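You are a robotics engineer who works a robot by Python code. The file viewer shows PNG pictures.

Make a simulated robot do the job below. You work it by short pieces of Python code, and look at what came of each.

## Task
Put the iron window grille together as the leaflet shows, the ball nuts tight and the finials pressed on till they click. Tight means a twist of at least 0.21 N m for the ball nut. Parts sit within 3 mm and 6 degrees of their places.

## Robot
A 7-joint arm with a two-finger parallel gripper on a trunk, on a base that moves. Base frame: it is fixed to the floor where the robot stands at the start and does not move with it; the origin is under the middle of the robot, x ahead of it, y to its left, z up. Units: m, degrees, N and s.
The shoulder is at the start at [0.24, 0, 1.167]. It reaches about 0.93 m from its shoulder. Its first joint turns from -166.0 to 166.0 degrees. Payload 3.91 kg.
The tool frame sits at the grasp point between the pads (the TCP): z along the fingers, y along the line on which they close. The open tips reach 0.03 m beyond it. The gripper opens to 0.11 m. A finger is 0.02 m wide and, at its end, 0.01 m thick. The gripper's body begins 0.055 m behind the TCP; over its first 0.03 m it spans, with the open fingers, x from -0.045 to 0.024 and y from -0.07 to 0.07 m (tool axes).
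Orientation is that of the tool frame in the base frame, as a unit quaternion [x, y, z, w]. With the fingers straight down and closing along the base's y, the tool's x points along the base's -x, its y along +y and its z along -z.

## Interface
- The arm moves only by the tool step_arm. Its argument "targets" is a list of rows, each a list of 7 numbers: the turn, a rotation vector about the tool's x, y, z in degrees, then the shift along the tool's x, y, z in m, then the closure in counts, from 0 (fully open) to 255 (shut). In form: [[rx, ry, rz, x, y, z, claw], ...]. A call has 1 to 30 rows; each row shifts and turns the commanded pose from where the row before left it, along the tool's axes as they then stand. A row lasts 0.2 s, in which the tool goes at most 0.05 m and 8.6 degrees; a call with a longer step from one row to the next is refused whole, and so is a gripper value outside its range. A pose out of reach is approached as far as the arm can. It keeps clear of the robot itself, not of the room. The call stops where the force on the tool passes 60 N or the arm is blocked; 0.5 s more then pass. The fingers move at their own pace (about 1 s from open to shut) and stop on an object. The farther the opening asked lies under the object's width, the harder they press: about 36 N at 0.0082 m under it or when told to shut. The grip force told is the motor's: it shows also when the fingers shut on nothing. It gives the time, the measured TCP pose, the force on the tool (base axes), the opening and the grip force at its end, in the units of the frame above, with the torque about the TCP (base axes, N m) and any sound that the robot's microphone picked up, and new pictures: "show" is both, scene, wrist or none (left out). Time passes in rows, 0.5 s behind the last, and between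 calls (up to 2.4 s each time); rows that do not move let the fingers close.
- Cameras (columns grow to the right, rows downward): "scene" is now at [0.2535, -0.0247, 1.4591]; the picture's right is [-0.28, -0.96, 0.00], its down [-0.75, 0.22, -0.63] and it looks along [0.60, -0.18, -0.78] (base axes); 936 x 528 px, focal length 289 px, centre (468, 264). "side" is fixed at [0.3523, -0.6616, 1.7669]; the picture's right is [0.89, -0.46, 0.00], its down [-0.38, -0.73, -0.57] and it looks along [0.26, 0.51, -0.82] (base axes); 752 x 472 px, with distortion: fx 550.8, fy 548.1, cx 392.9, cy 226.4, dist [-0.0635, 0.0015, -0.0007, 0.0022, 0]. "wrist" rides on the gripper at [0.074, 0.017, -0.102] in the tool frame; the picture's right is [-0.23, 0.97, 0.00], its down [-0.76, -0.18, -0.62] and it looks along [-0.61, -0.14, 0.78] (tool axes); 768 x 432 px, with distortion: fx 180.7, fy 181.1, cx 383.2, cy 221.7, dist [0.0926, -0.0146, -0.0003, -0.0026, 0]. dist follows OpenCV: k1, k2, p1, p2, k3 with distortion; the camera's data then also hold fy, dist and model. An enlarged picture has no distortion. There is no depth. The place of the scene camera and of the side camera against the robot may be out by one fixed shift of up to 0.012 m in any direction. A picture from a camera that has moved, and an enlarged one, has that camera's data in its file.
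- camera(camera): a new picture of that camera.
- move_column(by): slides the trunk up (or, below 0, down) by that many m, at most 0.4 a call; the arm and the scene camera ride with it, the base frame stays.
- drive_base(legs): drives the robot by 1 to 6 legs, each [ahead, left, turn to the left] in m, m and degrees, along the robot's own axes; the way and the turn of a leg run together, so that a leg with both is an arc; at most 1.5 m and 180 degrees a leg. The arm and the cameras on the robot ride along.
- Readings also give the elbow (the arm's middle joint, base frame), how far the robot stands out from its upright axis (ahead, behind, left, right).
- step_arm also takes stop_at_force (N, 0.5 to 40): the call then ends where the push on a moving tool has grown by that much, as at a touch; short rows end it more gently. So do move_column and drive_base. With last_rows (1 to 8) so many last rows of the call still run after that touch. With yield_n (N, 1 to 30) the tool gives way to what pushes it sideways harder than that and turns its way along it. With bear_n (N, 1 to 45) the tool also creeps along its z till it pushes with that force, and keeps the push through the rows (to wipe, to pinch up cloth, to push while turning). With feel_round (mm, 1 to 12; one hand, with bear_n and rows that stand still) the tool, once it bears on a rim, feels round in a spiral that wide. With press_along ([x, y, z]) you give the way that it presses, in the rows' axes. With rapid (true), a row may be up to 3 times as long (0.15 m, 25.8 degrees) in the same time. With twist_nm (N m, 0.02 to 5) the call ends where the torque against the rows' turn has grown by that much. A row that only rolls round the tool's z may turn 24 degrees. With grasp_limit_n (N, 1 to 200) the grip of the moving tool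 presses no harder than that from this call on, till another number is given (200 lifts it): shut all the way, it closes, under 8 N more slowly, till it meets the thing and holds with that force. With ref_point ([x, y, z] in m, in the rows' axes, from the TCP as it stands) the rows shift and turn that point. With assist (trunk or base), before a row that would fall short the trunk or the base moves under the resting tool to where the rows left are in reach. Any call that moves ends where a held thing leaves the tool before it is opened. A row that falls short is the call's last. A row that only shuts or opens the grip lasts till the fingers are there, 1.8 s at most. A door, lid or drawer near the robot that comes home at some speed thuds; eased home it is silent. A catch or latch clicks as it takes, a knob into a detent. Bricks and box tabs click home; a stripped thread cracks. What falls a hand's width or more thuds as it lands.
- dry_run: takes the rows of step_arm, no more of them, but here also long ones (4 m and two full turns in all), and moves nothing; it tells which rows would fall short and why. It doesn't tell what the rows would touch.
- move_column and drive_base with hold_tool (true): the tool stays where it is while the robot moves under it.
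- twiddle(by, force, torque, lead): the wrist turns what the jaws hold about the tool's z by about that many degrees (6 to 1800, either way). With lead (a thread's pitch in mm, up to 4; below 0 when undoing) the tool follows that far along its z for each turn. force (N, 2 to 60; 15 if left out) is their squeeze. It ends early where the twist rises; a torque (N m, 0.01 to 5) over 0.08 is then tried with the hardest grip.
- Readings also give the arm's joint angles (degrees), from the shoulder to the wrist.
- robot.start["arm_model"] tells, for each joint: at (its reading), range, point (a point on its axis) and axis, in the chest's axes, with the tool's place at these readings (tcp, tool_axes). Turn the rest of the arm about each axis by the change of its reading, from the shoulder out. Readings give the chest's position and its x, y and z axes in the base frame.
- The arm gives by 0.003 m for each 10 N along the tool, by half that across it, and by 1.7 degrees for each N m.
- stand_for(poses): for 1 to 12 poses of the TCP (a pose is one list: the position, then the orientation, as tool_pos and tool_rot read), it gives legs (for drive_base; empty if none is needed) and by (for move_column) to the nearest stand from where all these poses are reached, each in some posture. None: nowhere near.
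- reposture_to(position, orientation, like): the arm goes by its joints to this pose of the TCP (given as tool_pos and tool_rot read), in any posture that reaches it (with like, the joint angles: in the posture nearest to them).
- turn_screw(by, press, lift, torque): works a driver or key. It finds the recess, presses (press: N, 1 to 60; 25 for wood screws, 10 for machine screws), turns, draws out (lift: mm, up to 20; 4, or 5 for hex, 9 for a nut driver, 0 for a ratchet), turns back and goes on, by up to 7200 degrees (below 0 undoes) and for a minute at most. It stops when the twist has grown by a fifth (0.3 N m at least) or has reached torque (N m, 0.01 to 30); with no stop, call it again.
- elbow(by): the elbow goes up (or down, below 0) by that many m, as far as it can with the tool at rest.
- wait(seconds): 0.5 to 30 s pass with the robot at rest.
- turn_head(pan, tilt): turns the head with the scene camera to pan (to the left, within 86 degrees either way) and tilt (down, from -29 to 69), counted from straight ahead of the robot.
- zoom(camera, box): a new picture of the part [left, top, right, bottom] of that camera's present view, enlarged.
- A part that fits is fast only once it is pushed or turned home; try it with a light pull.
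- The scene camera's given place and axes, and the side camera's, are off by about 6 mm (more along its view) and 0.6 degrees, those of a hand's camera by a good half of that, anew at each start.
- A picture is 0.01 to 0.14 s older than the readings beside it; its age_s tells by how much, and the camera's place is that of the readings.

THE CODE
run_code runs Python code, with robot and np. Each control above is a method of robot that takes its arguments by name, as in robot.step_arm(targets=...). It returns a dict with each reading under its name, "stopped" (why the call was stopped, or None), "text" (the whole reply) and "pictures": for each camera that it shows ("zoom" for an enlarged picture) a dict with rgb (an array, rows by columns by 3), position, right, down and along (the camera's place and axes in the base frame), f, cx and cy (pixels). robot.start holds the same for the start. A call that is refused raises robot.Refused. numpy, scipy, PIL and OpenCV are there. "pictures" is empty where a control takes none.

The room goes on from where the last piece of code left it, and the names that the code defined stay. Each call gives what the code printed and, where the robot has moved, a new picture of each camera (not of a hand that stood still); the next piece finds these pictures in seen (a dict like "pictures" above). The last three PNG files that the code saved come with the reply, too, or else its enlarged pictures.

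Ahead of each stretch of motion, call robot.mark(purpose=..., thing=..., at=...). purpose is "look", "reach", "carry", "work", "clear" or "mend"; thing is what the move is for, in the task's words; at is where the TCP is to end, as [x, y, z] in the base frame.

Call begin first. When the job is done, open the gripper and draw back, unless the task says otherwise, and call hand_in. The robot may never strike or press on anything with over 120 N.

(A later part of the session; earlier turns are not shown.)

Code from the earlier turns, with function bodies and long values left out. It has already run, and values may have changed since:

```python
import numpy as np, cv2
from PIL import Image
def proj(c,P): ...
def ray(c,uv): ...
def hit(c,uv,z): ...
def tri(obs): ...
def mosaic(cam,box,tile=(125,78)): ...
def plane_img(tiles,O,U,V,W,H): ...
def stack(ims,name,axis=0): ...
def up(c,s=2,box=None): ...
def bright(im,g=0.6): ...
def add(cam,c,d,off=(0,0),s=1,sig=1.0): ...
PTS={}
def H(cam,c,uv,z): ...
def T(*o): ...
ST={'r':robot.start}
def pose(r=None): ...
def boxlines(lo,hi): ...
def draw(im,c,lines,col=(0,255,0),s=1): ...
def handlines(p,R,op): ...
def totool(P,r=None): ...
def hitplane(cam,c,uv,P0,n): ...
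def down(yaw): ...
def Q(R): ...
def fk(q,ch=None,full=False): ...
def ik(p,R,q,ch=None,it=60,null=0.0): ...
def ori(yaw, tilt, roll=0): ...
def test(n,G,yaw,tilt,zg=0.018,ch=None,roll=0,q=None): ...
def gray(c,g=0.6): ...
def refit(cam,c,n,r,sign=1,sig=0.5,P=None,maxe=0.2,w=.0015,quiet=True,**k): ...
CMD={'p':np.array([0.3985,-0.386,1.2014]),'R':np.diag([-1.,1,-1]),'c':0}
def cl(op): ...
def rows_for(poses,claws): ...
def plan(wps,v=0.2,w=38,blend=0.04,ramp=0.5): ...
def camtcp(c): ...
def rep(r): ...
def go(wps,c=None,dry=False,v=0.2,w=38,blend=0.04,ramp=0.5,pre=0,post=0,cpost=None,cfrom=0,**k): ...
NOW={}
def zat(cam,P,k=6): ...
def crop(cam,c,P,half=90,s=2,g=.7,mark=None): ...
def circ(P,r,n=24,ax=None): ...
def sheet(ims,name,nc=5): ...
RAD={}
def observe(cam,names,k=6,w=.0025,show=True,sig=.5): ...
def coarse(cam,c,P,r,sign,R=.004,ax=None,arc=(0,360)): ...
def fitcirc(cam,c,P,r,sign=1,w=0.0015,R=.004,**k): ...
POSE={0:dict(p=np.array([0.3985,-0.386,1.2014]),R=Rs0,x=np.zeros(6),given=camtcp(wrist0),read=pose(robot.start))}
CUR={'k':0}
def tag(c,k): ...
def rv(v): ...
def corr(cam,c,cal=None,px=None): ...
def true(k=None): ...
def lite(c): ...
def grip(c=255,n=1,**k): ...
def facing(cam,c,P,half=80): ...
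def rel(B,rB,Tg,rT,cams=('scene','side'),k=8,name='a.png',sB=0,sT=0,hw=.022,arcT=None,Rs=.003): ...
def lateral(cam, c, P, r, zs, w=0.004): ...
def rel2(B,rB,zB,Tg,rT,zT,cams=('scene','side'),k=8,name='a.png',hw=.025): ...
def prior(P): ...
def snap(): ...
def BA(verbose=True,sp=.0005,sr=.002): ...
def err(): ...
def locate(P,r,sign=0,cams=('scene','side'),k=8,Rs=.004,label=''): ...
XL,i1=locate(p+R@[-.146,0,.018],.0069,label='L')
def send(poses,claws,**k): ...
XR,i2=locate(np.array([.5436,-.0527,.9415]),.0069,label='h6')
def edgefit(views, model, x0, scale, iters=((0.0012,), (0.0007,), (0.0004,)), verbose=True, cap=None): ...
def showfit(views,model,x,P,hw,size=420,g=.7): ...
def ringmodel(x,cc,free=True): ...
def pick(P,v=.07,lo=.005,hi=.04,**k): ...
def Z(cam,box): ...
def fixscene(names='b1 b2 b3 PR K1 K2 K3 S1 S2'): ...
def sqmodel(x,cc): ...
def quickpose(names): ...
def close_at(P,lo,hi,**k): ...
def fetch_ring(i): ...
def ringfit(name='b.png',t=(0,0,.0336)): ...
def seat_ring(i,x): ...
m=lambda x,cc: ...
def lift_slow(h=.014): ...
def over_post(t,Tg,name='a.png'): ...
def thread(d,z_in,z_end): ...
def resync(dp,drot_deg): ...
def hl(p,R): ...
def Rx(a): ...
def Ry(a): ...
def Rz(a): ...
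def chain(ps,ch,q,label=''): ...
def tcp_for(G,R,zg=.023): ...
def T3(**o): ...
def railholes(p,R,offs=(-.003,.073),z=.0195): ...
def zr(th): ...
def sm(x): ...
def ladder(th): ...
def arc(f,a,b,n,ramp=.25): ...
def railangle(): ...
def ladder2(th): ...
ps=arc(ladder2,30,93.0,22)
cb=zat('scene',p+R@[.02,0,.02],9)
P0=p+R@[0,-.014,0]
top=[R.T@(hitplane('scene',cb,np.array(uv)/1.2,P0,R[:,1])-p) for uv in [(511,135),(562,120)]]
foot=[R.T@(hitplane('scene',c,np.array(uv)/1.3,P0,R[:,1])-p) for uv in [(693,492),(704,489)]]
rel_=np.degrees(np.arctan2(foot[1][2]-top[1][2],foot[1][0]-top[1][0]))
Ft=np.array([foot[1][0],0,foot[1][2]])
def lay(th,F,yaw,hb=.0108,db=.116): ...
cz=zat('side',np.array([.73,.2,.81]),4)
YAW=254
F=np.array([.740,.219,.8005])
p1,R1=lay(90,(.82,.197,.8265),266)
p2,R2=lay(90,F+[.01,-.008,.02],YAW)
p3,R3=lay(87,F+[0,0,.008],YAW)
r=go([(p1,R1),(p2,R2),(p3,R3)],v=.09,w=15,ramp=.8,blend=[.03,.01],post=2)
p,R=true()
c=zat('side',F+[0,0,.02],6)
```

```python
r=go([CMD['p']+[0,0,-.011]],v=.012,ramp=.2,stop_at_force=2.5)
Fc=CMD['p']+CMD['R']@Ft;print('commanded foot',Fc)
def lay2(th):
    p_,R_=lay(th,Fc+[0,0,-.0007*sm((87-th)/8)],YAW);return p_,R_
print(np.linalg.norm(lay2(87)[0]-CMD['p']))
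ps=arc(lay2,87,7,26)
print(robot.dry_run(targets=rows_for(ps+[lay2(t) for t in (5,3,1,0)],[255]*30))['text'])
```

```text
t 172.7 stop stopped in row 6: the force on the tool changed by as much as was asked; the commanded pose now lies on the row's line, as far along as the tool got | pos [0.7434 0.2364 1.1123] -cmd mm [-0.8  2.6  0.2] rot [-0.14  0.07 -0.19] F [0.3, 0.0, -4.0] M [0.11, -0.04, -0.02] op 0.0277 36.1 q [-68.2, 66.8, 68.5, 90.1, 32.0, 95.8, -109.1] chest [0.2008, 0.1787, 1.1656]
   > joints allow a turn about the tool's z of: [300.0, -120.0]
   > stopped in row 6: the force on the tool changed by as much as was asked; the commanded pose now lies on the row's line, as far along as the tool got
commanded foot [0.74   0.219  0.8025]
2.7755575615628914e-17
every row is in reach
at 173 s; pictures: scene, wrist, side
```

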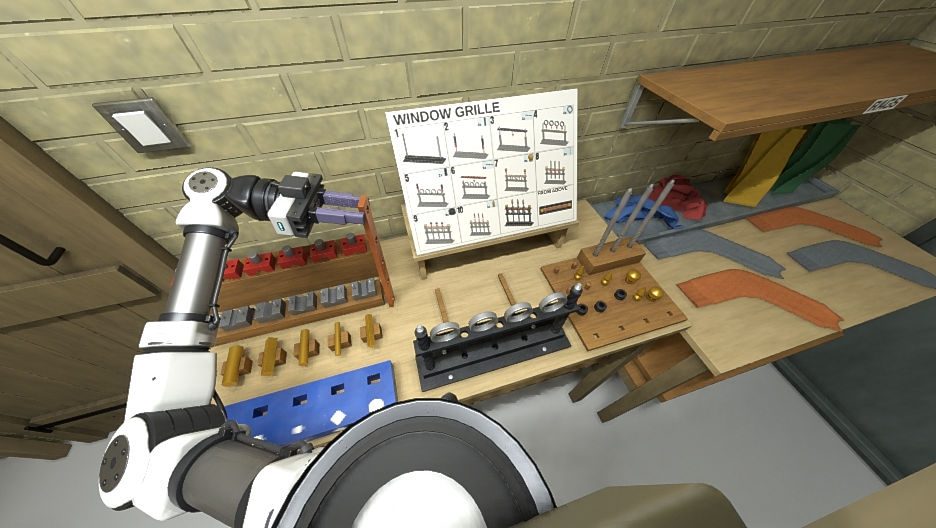

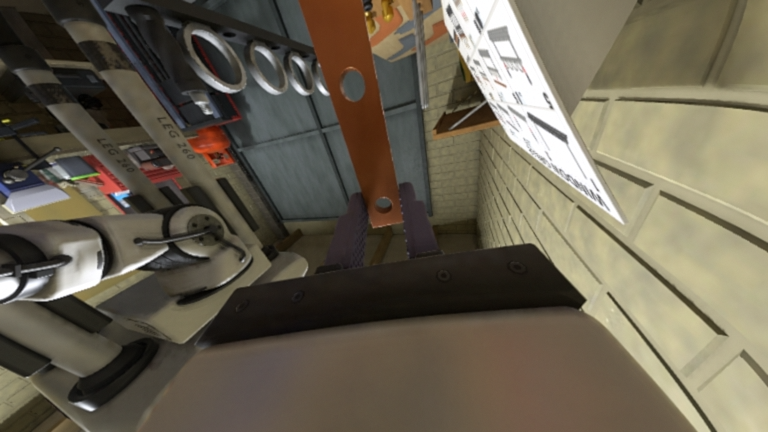

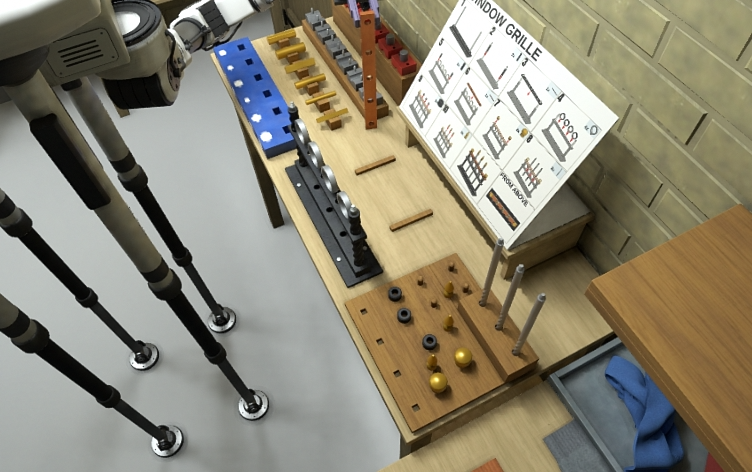

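```python
def lay2(th):
    s=np.sin(np.radians(th))/np.sin(np.radians(87))
    return lay(th,[Fc[0],Fc[1],.8005+(Fc[2]-.8005)*s-.0005*sm((87-th)/8)],YAW)
ps=arc(lay2,87,7,28)
r=send(ps+[ps[-1]]*2,[255]*30)
snap();print(err());p,R=true()
c=zat('side',np.array([.70,.07,.82]),3);Image.fromarray(up({'rgb':bright(c['rgb'])},1.6)).save('a.png')
c=zat('side',p+R@[0,0,.025],8);Image.fromarray(up({'rgb':bright(c['rgb'])},1.2)).save('b.png')
```

```text
t 178.7 stop None | pos [ 0.6541 -0.0715  0.8707] -cmd mm [-2.6  0.   1.5] rot [-0.04  0.01  0.15] F [0.1, -0.3, -2.1] M [0.2, -0.06, 0.01] op 0.0277 36.4 q [-21.1, 96.0, 107.9, 116.4, 92.3, 70.1, -168.8] chest [0.2007, 0.1785, 1.1653]
   > mean force: [-0.48, -1.94, -2.86]
   > joints allow a turn about the tool's z of: [340.0, 0.0]
[-0.0007 -0.0008  0.001 ]
at 179 s; pictures: scene, wrist, side, a.png, b.png
```

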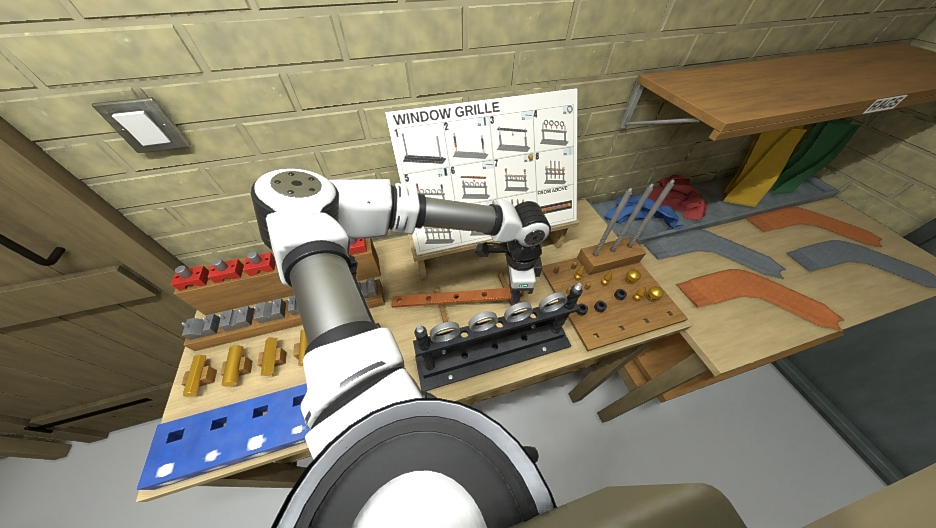

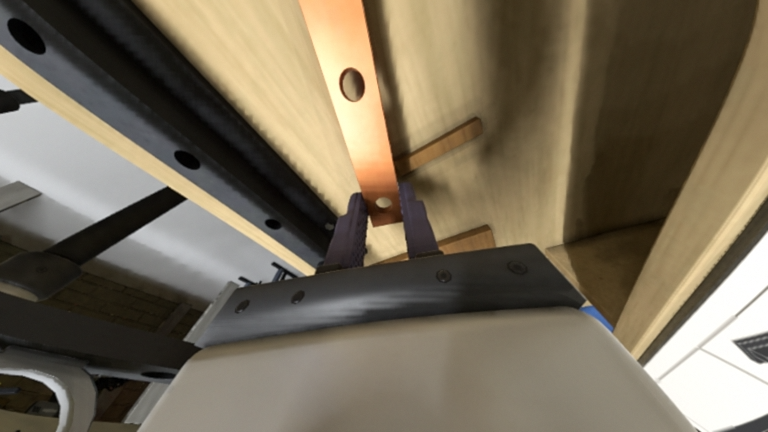

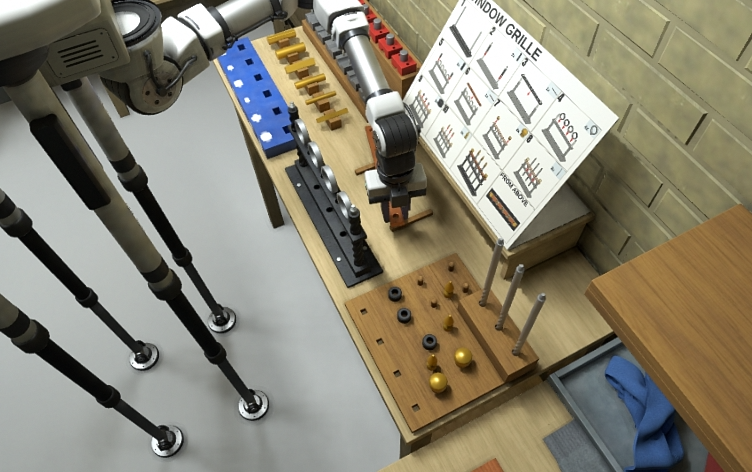

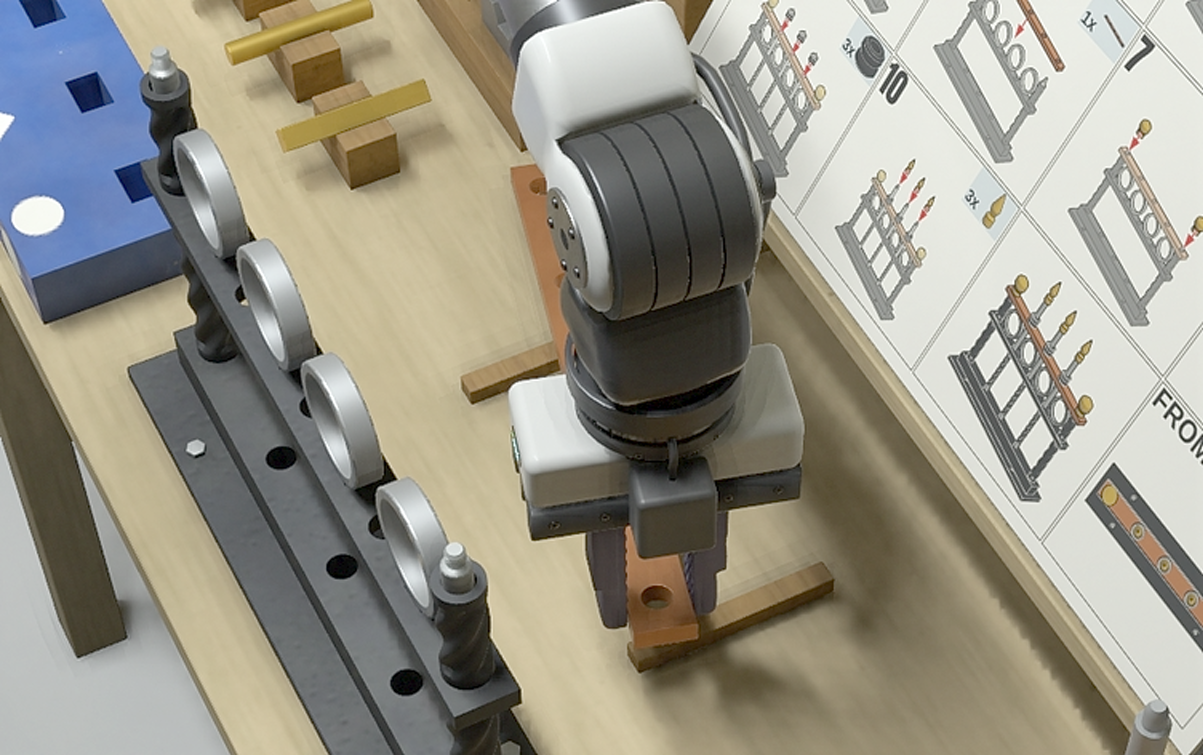

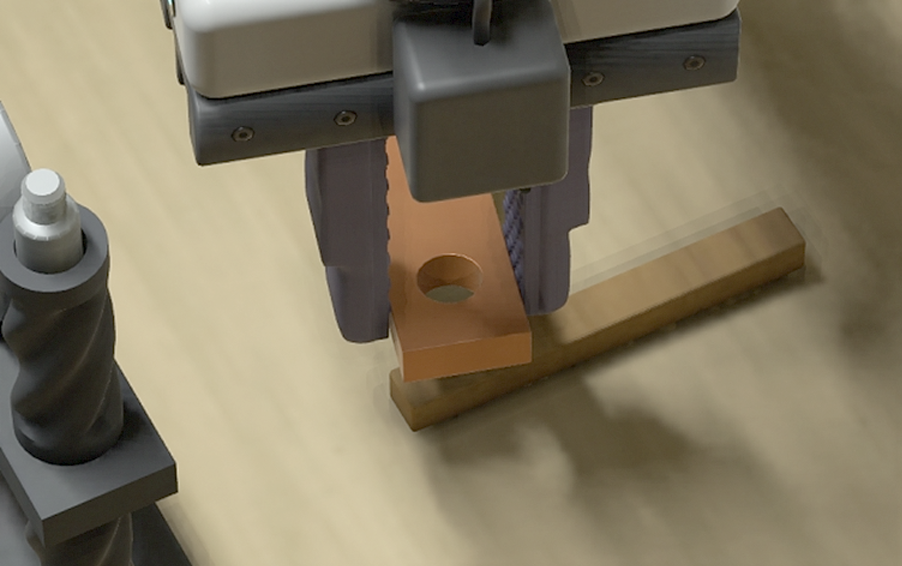

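```python
ps=[lay2(t) for t in (6,4.8,3.5,2.3,1.3,.5,0)];ps+=[(ps[-1][0]+[0,0,-.0015],ps[-1][1]),(ps[-1][0]+[0,0,-.003],ps[-1][1])]
r=send(ps,[255]*len(ps),stop_at_force=4.5)
snap();p,R=true();print(p,r['tool_rot'])
c=zat('side',p+R@[0,0,.025],8);Image.fromarray(up({'rgb':bright(c['rgb'])},1.2)).save('b.png')
c=zat('scene',np.array([.70,.08,.82]),4);Image.fromarray(up({'rgb':bright(c['rgb'])},1.4)).save('a.png')
```

```text
t 181.5 stop stopped in row 9: the force on the tool changed by as much as was asked; the commanded pose now lies on the row's line, as far along as the tool got | pos [ 0.6519 -0.0765  0.842 ] -cmd mm [-3.1  0.9  0.2] rot [ 0.23 -0.11  0.04] F [-0.1, -1.1, -1.8] M [-0.06, 0.01, 0.01] op 0.0277 36.4 q [-14.3, 95.4, 112.2, 112.6, 94.5, 73.5, -172.3] chest [0.2007, 0.1787, 1.1653]
   > joints allow a turn about the tool's z of: [340.0, 0.0]
   > stopped in row 9: the force on the tool changed by as much as was asked; the commanded pose now lies on the row's line, as far along as the tool got
[ 0.6541 -0.0783  0.8423] [0.797, 0.601, 0.043, -0.032]
at 181 s; pictures: scene, wrist, side, b.png, a.png
```

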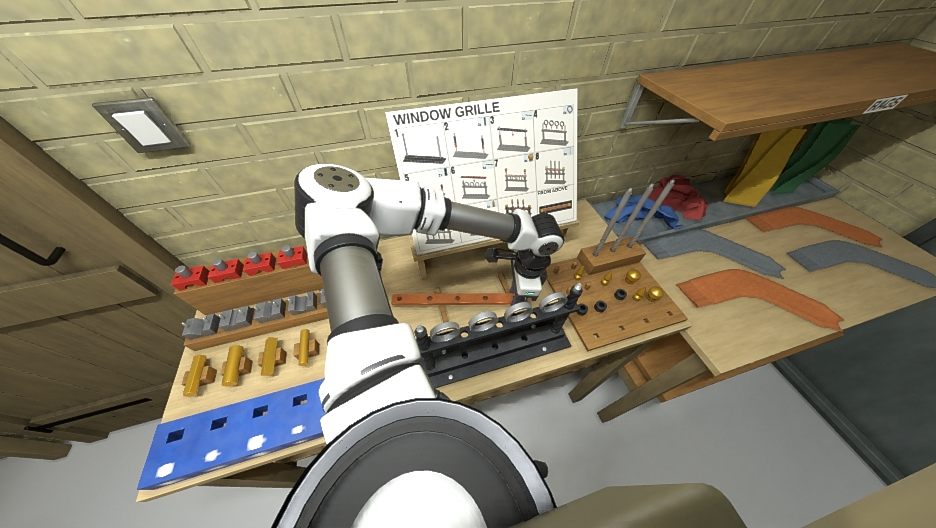

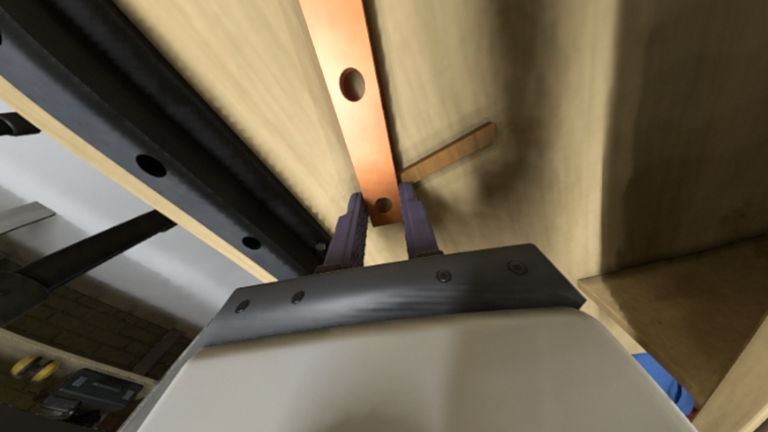

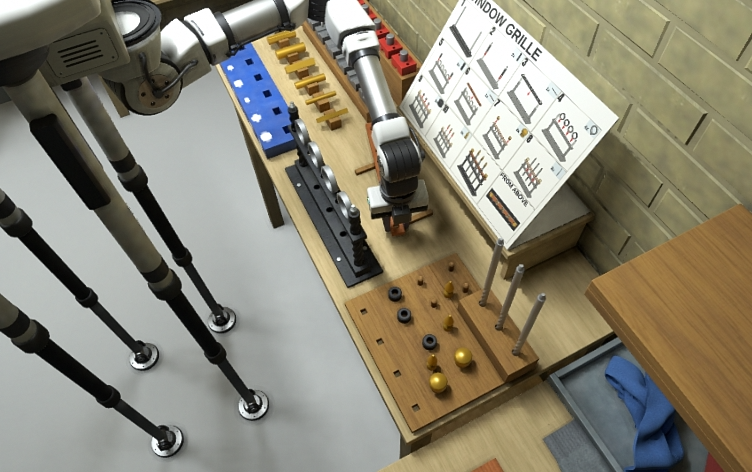

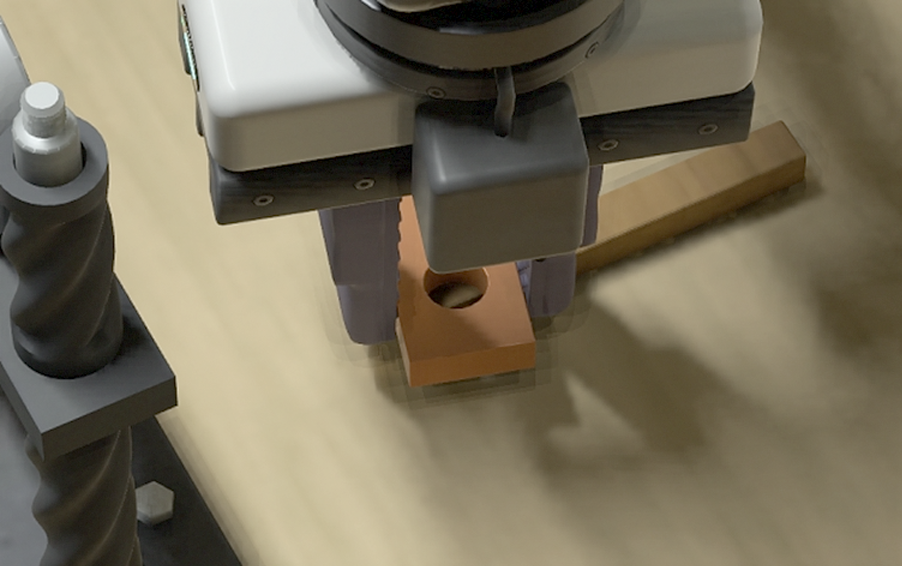

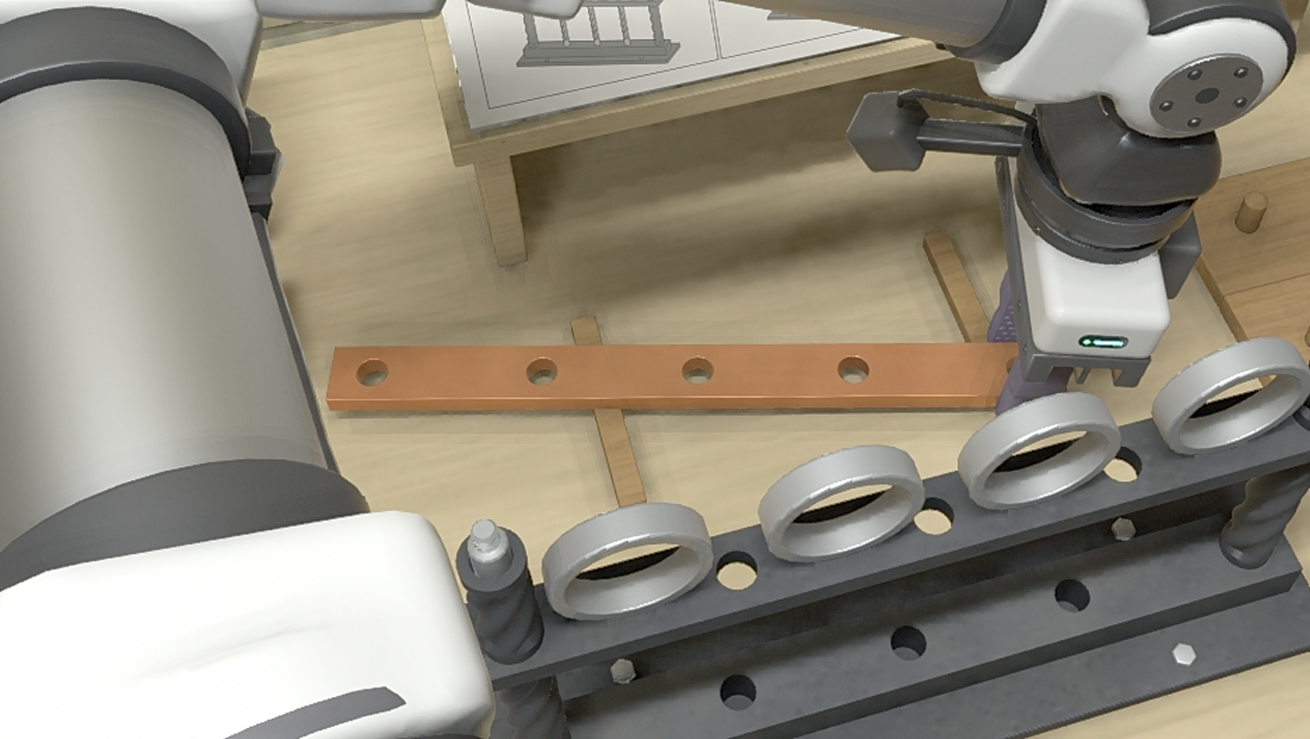

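```python
P=CMD['p'].copy()
robot.mark(purpose='clear',thing='top rail',at=[.66,-.07,.90]);grip(cl(.046))
robot.mark(purpose='reach',thing='top rail (middle)',at=[.696,.062,.838])
r=go([(P+[0,.003,.05],ori(250,0)),((.735,.16,1.0),ori(165,0))],blend=.02,v=[.1,.2],w=40);assert not r['stopped']
def drive(leg):
    b=(CMD['p'].copy(),CMD['R'].copy(),np.array(ST['r']['chest position']),np.array(ST['r']['chest axes']))
    r=robot.drive_base(legs=[leg]);A=np.array(r['chest axes']);a=np.degrees(np.arctan2(A[1,0]-A[0,1],2)-np.arctan2(b[3][1,0]-b[3][0,1],2))
    CMD['p']=np.array(r['chest position'])+Rz(a)@(b[0]-b[2]);CMD['R']=Rz(a)@b[1];rep(r);print(r['chest axes'],a);return r
r=drive([-.08,-.18,0])
snap();fixscene('b1 b2 b3 PL PR K1 K2 K3 m2 m4');print(err(),np.degrees(POSE[CUR['k']]['x'][3:]))
u=Rz(YAW-270)@np.array([0,1.,0]);Cc=np.array([.740,.219,.821])-u*.164
ims=[];TH={}
for i,s in enumerate((.146,.07,0,-.07,-.146)):
    TH[i],im=locate(Cc+u*s,.0069,0,Rs=.005,label=str(i));ims+=im
sheet(ims,'a.png',5)
```

```text
t 182.8 stop None | pos [ 0.6519 -0.0749  0.8406] -cmd mm [-3.1  2.5 -1.2] rot [ 0.23 -0.11  0.04] F [-0.5, 0.4, -0.1] M [0.02, 0.0, 0.0] op 0.0458 0.0 q [-14.5, 95.3, 112.3, 112.6, 94.6, 73.4, -172.2] chest [0.2006, 0.1787, 1.1653]
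   > mean force: [0.04, 0.06, -0.27]
   > joints allow a turn about the tool's z of: [340.0, 0.0]
t 186.7 stop None | pos [0.7336 0.1623 0.9997] -cmd mm [-1.4  2.3 -0.3] rot [-0.23  0.03  0.07] F [0.7, -0.2, 1.1] M [-0.02, 0.01, -0.01] op 0.0458 0.1 q [-56.9, 104.1, 92.5, 117.3, 78.4, 81.3, -44.3] chest [0.2007, 0.1786, 1.1653]
   > joints allow a turn about the tool's z of: [210.0, -130.0]
t 188.8 stop None | pos [ 0.6533 -0.0164  1.0002] -cmd mm [-0.4  4.3 -0.8] rot [-0.33  0.16  0.26] F [0.2, 0.3, -0.1] M [-0.01, 0.03, 0.02] op 0.0458 0.1 q [-56.9, 104.1, 92.5, 117.3, 78.4, 81.3, -44.4] chest [0.1194, -0.0014, 1.1663]
[[1.0, 0.0001, -0.0006], [-0.0001, 1.0, -0.0006], [0.0006, 0.0006, 1.0]] -0.07448448034556793
scene shift [-0.02  0.01 -0.02] ['b1', 'b2', 'b3', 'PL', 'PR', 'K1', 'K2', 'K3', 'm2', 'm4'] 1.0
[ 0.0021  0.0029 -0.0017] [-0.2644  0.1285  0.2884]
0 scene [0.7344 0.2029 0.821 ] d 13.9 0.09
0 side [0.7349 0.1955 0.821 ] d 14.2 0.12
0 => [0.74   0.2053 0.8119] [0.0015, 0.0015]
1 scene [0.7135 0.1299 0.821 ] d 13.9 0.07
1 side [0.7133 0.1299 0.821 ] d 14.2 0.07
1 => [0.7133 0.1298 0.8212] [0.0001, 0.0001]
2 scene [0.6942 0.0626 0.821 ] d 14.0 0.09
2 side [0.6941 0.0626 0.821 ] d 14.1 0.07
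2 => [0.6941 0.0626 0.8211] [0.0, 0.0]
3 scene [ 0.6749 -0.0048  0.821 ] d 14.0 0.06
3 side [ 0.6748 -0.0047  0.821 ] d 14.1 0.04
3 => [ 0.6748 -0.0048  0.8211] [0.0, 0.0]
4 scene [ 0.654  -0.0776  0.821 ] d 13.5 0.05
4 side [ 0.6539 -0.0777  0.821 ] d 14.1 0.03
4 => [ 0.6539 -0.0776  0.821 ] [0.0001, 0.0001]
at 189 s; pictures: scene, wrist, side, a.png
```

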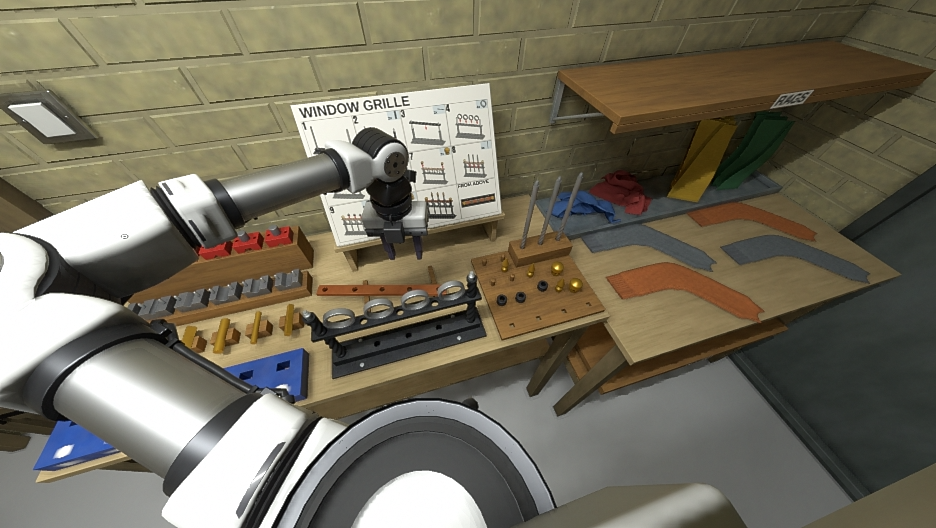

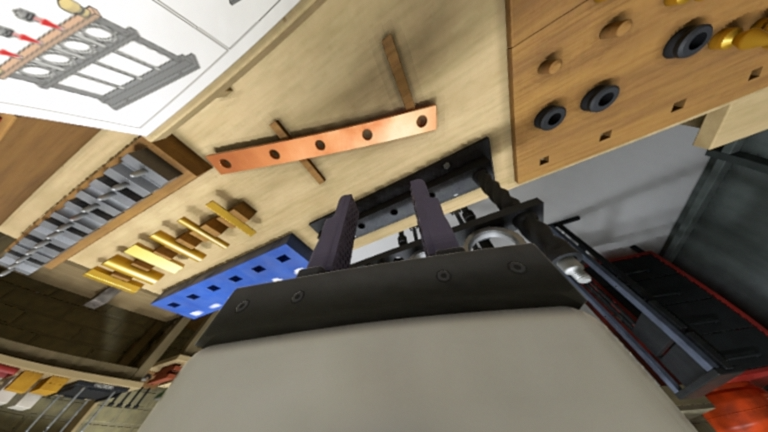

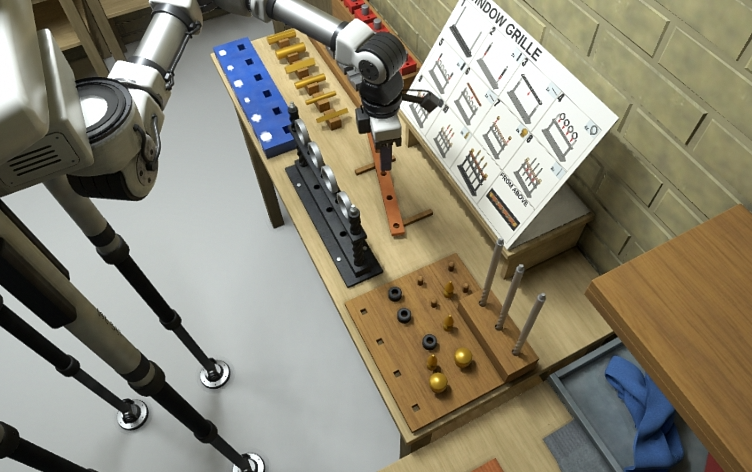

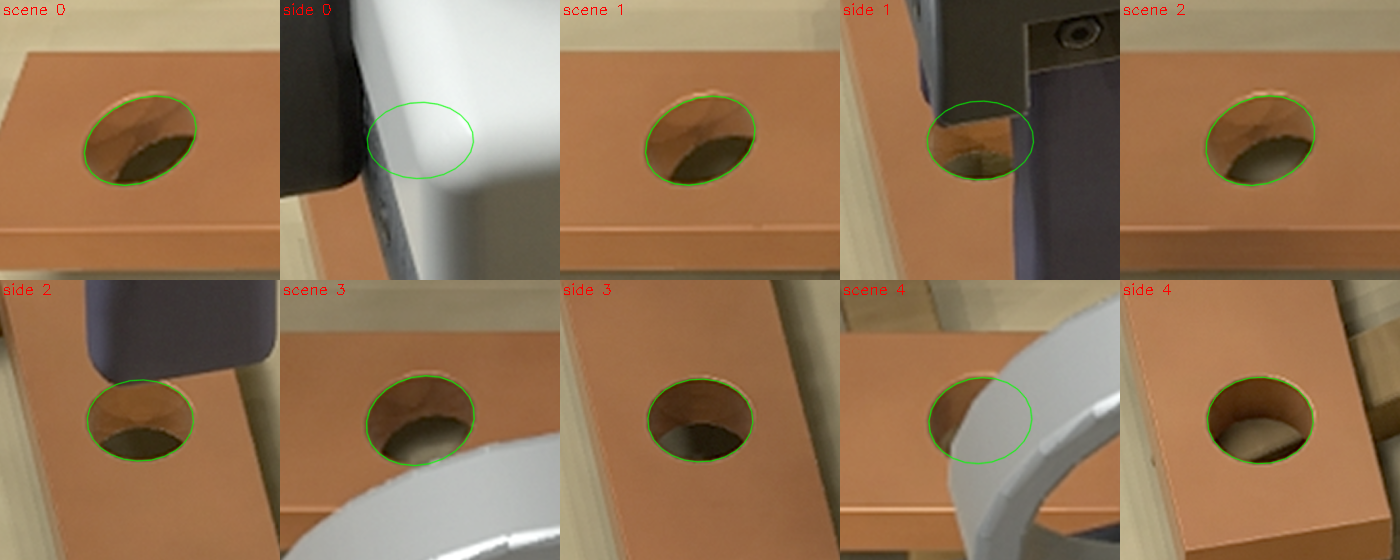

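```python
resync([.0018,.0025,-.0012],[-.25,.1,.25])
C=TH[2];PTS['T2']=TH[2];PTS['T3']=TH[3];RAD['T2']=RAD['T3']=(.007,0)
r=go([((C[0]-.003,C[1]-.005,.92),ori(74,0)),(C[0],C[1],.86),(C[0],C[1],.836)],blend=[.03,.01],v=[.15,.12,.07],w=40);assert not r['stopped']
snap();quickpose('T2 T3 b3 b2')
G=close_at((C[0],C[1],.836),.025,.031)
robot.mark(purpose='carry',thing='top rail',at=[.5436,.0173,1.022])
r=go([(G[0],G[1],.93),((.635,.025,1.07),ori(90,0)),(.5436,.0173,1.07),(.5436,.0173,1.047)],blend=[.05,.04,.012],v=[.1,.15,.13,.07],w=25,post=2);assert not r['stopped']
snap();fixscene('b1 b2 b3 K1 K2 K3');p,R=true();print(err())
XL,i1=locate(p+R@[-.146,0,.015],.007,label='L');XR,i2=locate(p+R@[.146,0,.015],.007,label='R');XM,i3=locate(p+R@[.07,0,.015],.007,label='M',cams=('scene','side','wrist'))
sheet(i1+i2+i3,'a.png',4)
```

```text
t 193.1 stop None | pos [0.6913 0.0627 0.8369] -cmd mm [-2.8  0.1  0.9] rot [-0.07  0.09  0.06] F [-0.2, 0.2, 0.2] M [0.02, 0.01, -0.01] op 0.0458 0.0 q [-59.8, 87.7, 107.2, 105.4, 96.9, 74.1, 59.0] chest [0.1197, -0.0024, 1.1689]
   > joints allow a turn about the tool's z of: [110.0, -250.0]
hand err mm [-1.9 -0.1 -0.4] [-0.06  0.11  0.15] prior [-1.8 -0.4  0.3] ['T2', 'T3'] 0.4
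correction mm [1.9 0.1 0.4]
t 194.3 stop None | pos [0.6931 0.0643 0.8369] -cmd mm [-2.8  1.6  0.5] rot [-0.07  0.09  0.06] F [-0.3, -0.3, 0.3] M [0.03, 0.02, 0.0] op 0.0278 36.3 q [-59.5, 87.7, 107.1, 104.9, 96.7, 74.2, 59.3] chest [0.1197, -0.0025, 1.1689]
   > joints allow a turn about the tool's z of: [110.0, -250.0]
t 196.4 stop stopped in row 9: the held thing left the tool; the commanded pose is now the measured one | pos [0.681  0.0565 0.952 ] -cmd mm [-2.   1.   0.2] rot [0. 0. 0.] F [0.7, -0.5, 0.6] M [0.01, 0.03, -0.04] op 0.0 25.4 q [-62.4, 97.0, 96.7, 111.5, 85.9, 81.2, 55.2] chest [0.1201, -0.0023, 1.1689]
   > joints allow a turn about the tool's z of: [110.0, -230.0]
   > stopped in row 9: the held thing left the tool; the commanded pose is now the measured one
Traceback (most recent call last):
  File "code76", line 8, in <module>
    r=go([(G[0],G[1],.93),((.635,.025,1.07),ori(90,0)),(.5436,.0173,1.07),(.5436,.0173,1.047)],blend=[.05,.04,.012],v=[.1,.15,.13,.07],w=25,post=2);assert not r['stopped']
                                                                                                                                                           ^^^^^^^^^^^^^^^^
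AssertionError
at 196 s; pictures: scene, wrist, side, 746_zoom.png, 747_zoom.png
```

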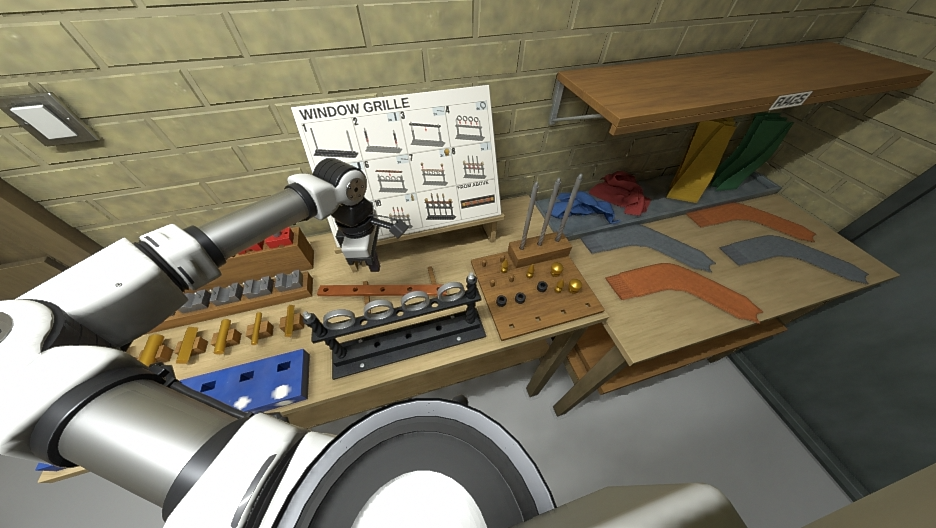

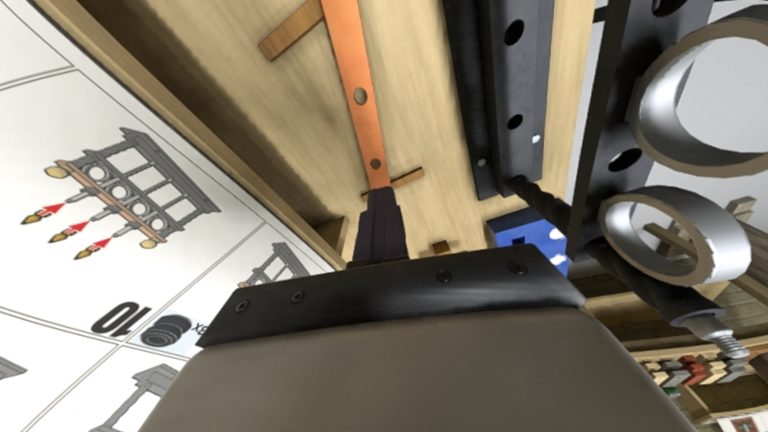

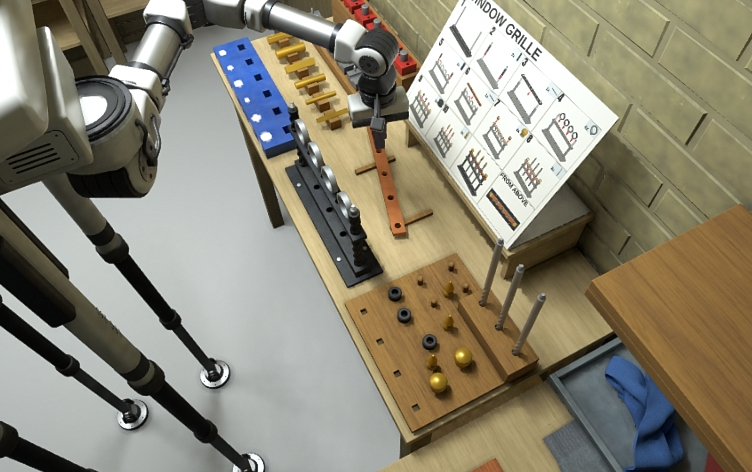

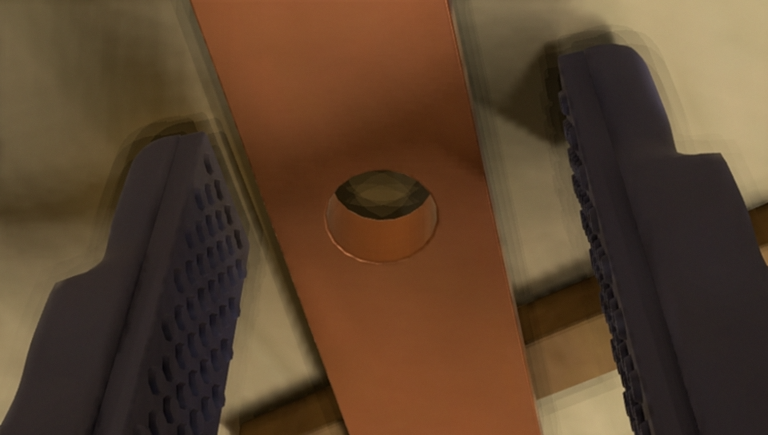

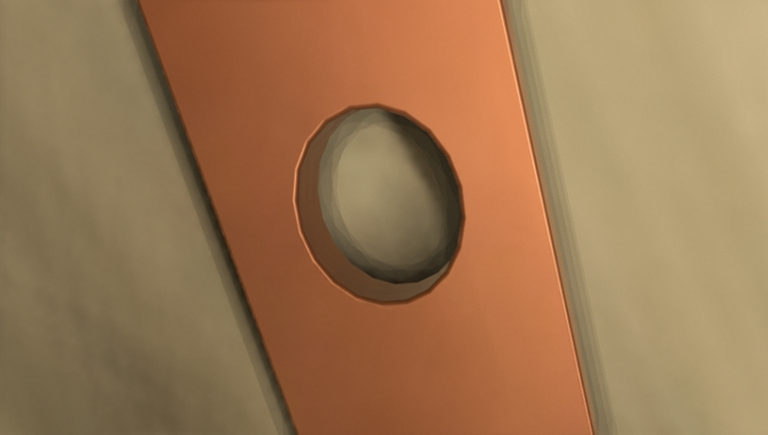

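```python
CMD['c']=255
snap();print({k:v for k,v in robot.camera(camera='wrist').items() if k not in('pictures',)});fixscene('b1 b2 b3 K1 K2 K3 PL PR');quickpose('b2 b3')
ims=[]
for i in (1,2,3,4):
    TH[i],im=locate(np.r_[TH[i][:2],.8211],.007,0,Rs=.007,label=str(i),cams=('scene','side','wrist') if i>1 else ('scene',));ims+=im
sheet(ims,'a.png',5)
c=zat('side',np.array([.70,.07,.82]),3);Image.fromarray(up({'rgb':bright(c['rgb'])},1.6)).save('b.png')
```

```text
{'stopped': None, 'text': 'taken', 'taken': ''}
scene shift [ 0.21  0.04 -0.29] ['b1', 'b2', 'b3', 'K1', 'K2', 'K3', 'PL', 'PR'] 0.6
hand err mm [-0.1  0.3 -0.5] [ 0.02 -0.07  0.01] prior [-0.2  0.7 -0.4] ['b2'] 0.1
1 scene [0.7154 0.1288 0.8211] d 13.9 0.06
1 => [0.7154 0.1288 0.8211] 0
2 scene [0.6963 0.0615 0.8211] d 14.1 0.09
2 side [0.6962 0.0615 0.8211] d 14.1 0.07
2 wrist [0.6967 0.0615 0.8211] d 14.4 0.04
2 => [0.6965 0.0616 0.8209] [0.0001, 0.0003, 0.0003]
3 scene [ 0.6771 -0.0059  0.8211] d 14.0 0.06
3 side [ 0.677  -0.0059  0.8211] d 14.1 0.04
3 wrist [ 0.6775 -0.0061  0.8211] d 14.5 0.02
3 => [ 0.6772 -0.0059  0.821 ] [0.0001, 0.0002, 0.0003]
4 scene [ 0.6564 -0.0788  0.8211] d 13.7 0.05
4 side [ 0.6563 -0.0789  0.8211] d 14.1 0.04
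4 => [ 0.6564 -0.0788  0.8211] [0.0001, 0.0001]
at 196 s; pictures: a.png, b.png
```

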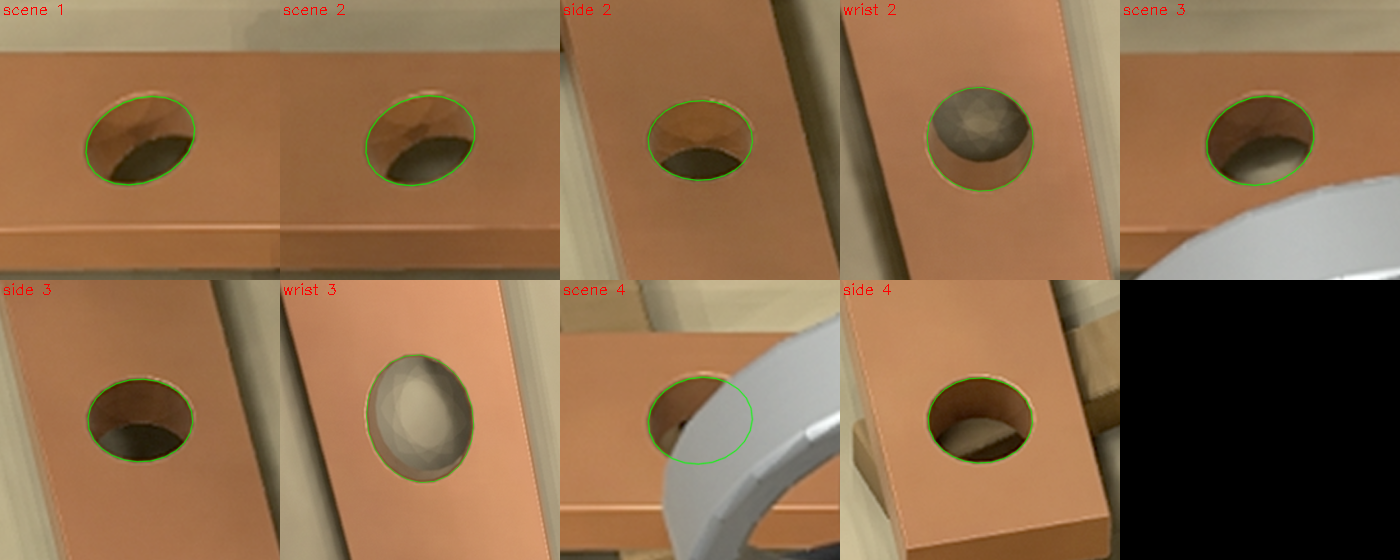

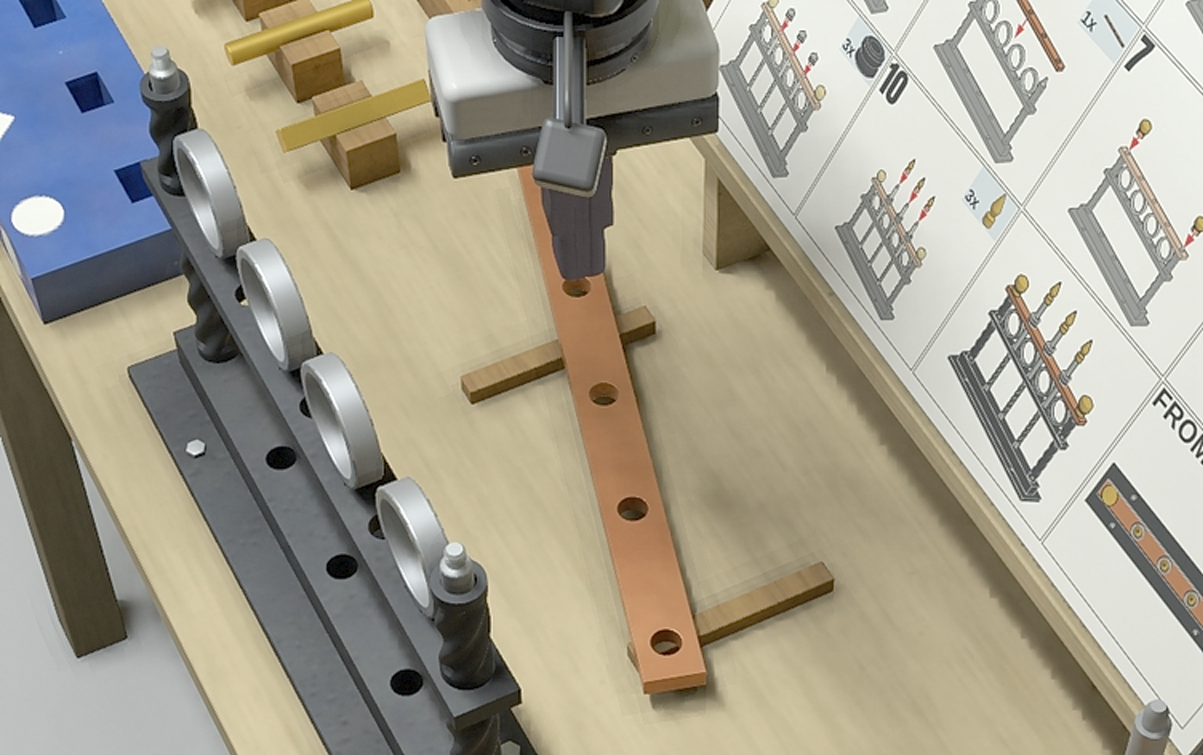

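```python
C=np.array([.6963,.0615,.8211]);PTS['T2']=C;PTS['T3']=np.array([.6771,-.0059,.8211])
robot.mark(purpose='mend',thing='top rail',at=[C[0],C[1],.8335])
r=go([((C[0],C[1],.90),ori(74.1,0)),(C[0]+.0008,C[1],.834)],c=cl(.046),blend=.02,v=[.1,.07],pre=1);assert not r['stopped']
snap();quickpose('T2 T3')
G=close_at((C[0],C[1],.8335),.025,.031)
robot.mark(purpose='carry',thing='top rail',at=[.5436,.0173,1.02])
r=go([G+[0,0,.05]],v=.03,ramp=.4,post=2)
snap();p,R=true();railholes(p,R,offs=(0,.07),z=.0124)
c=zat('side',p+R@[0,0,.02],6);Image.fromarray(up({'rgb':bright(c['rgb'])},1.2)).save('b.png')
```

```text
t 200.1 stop None | pos [0.6955 0.0634 0.834 ] -cmd mm [-1.6  1.9  0. ] rot [-0.09 -0.07  0.05] F [-0.2, 0.1, -0.7] M [0.01, 0.04, 0.0] op 0.0458 0.1 q [-59.0, 88.3, 107.9, 104.5, 96.3, 73.1, 59.2] chest [0.1197, -0.0024, 1.1689]
   > joints allow a turn about the tool's z of: [110.0, -250.0]
hand err mm [-0.2  1.  -0.4] [-0.07 -0.06  0.08] prior [ 0.   0.8 -0.5] ['T2', 'T3'] 0.4
correction mm [-0.6 -1.  -0.1]
t 201.1 stop None | pos [0.6943 0.0603 0.8333] -cmd mm [-2.2 -0.2 -0.6] rot [-0.09 -0.07 -0.04] F [-1.5, 0.1, -0.2] M [-0.01, -0.02, 0.04] op 0.028 36.4 q [-58.8, 88.2, 108.0, 104.6, 96.5, 73.0, 58.9] chest [0.1197, -0.0024, 1.1689]
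   > joints allow a turn about the tool's z of: [110.0, -250.0]
t 203.8 stop None | pos [0.6941 0.0612 0.8824] -cmd mm [-2.4  0.7 -1.5] rot [-0.09 -0.07 -0.04] F [0.3, -0.4, -6.7] M [-0.01, 0.01, 0.02] op 0.028 36.3 q [-60.0, 92.3, 103.7, 107.1, 91.8, 76.2, 59.0] chest [0.1201, -0.0024, 1.1688]
   > mean force: [-0.3, 0.55, -6.42]
   > joints allow a turn about the tool's z of: [110.0, -230.0]
hole in tool [-1.8 -0.1 12.4] d 14.29 0.06
hole in tool [68.8 -0.2 12.4] d 14.56 0.02
at 204 s; pictures: scene, wrist, side, b.png
```

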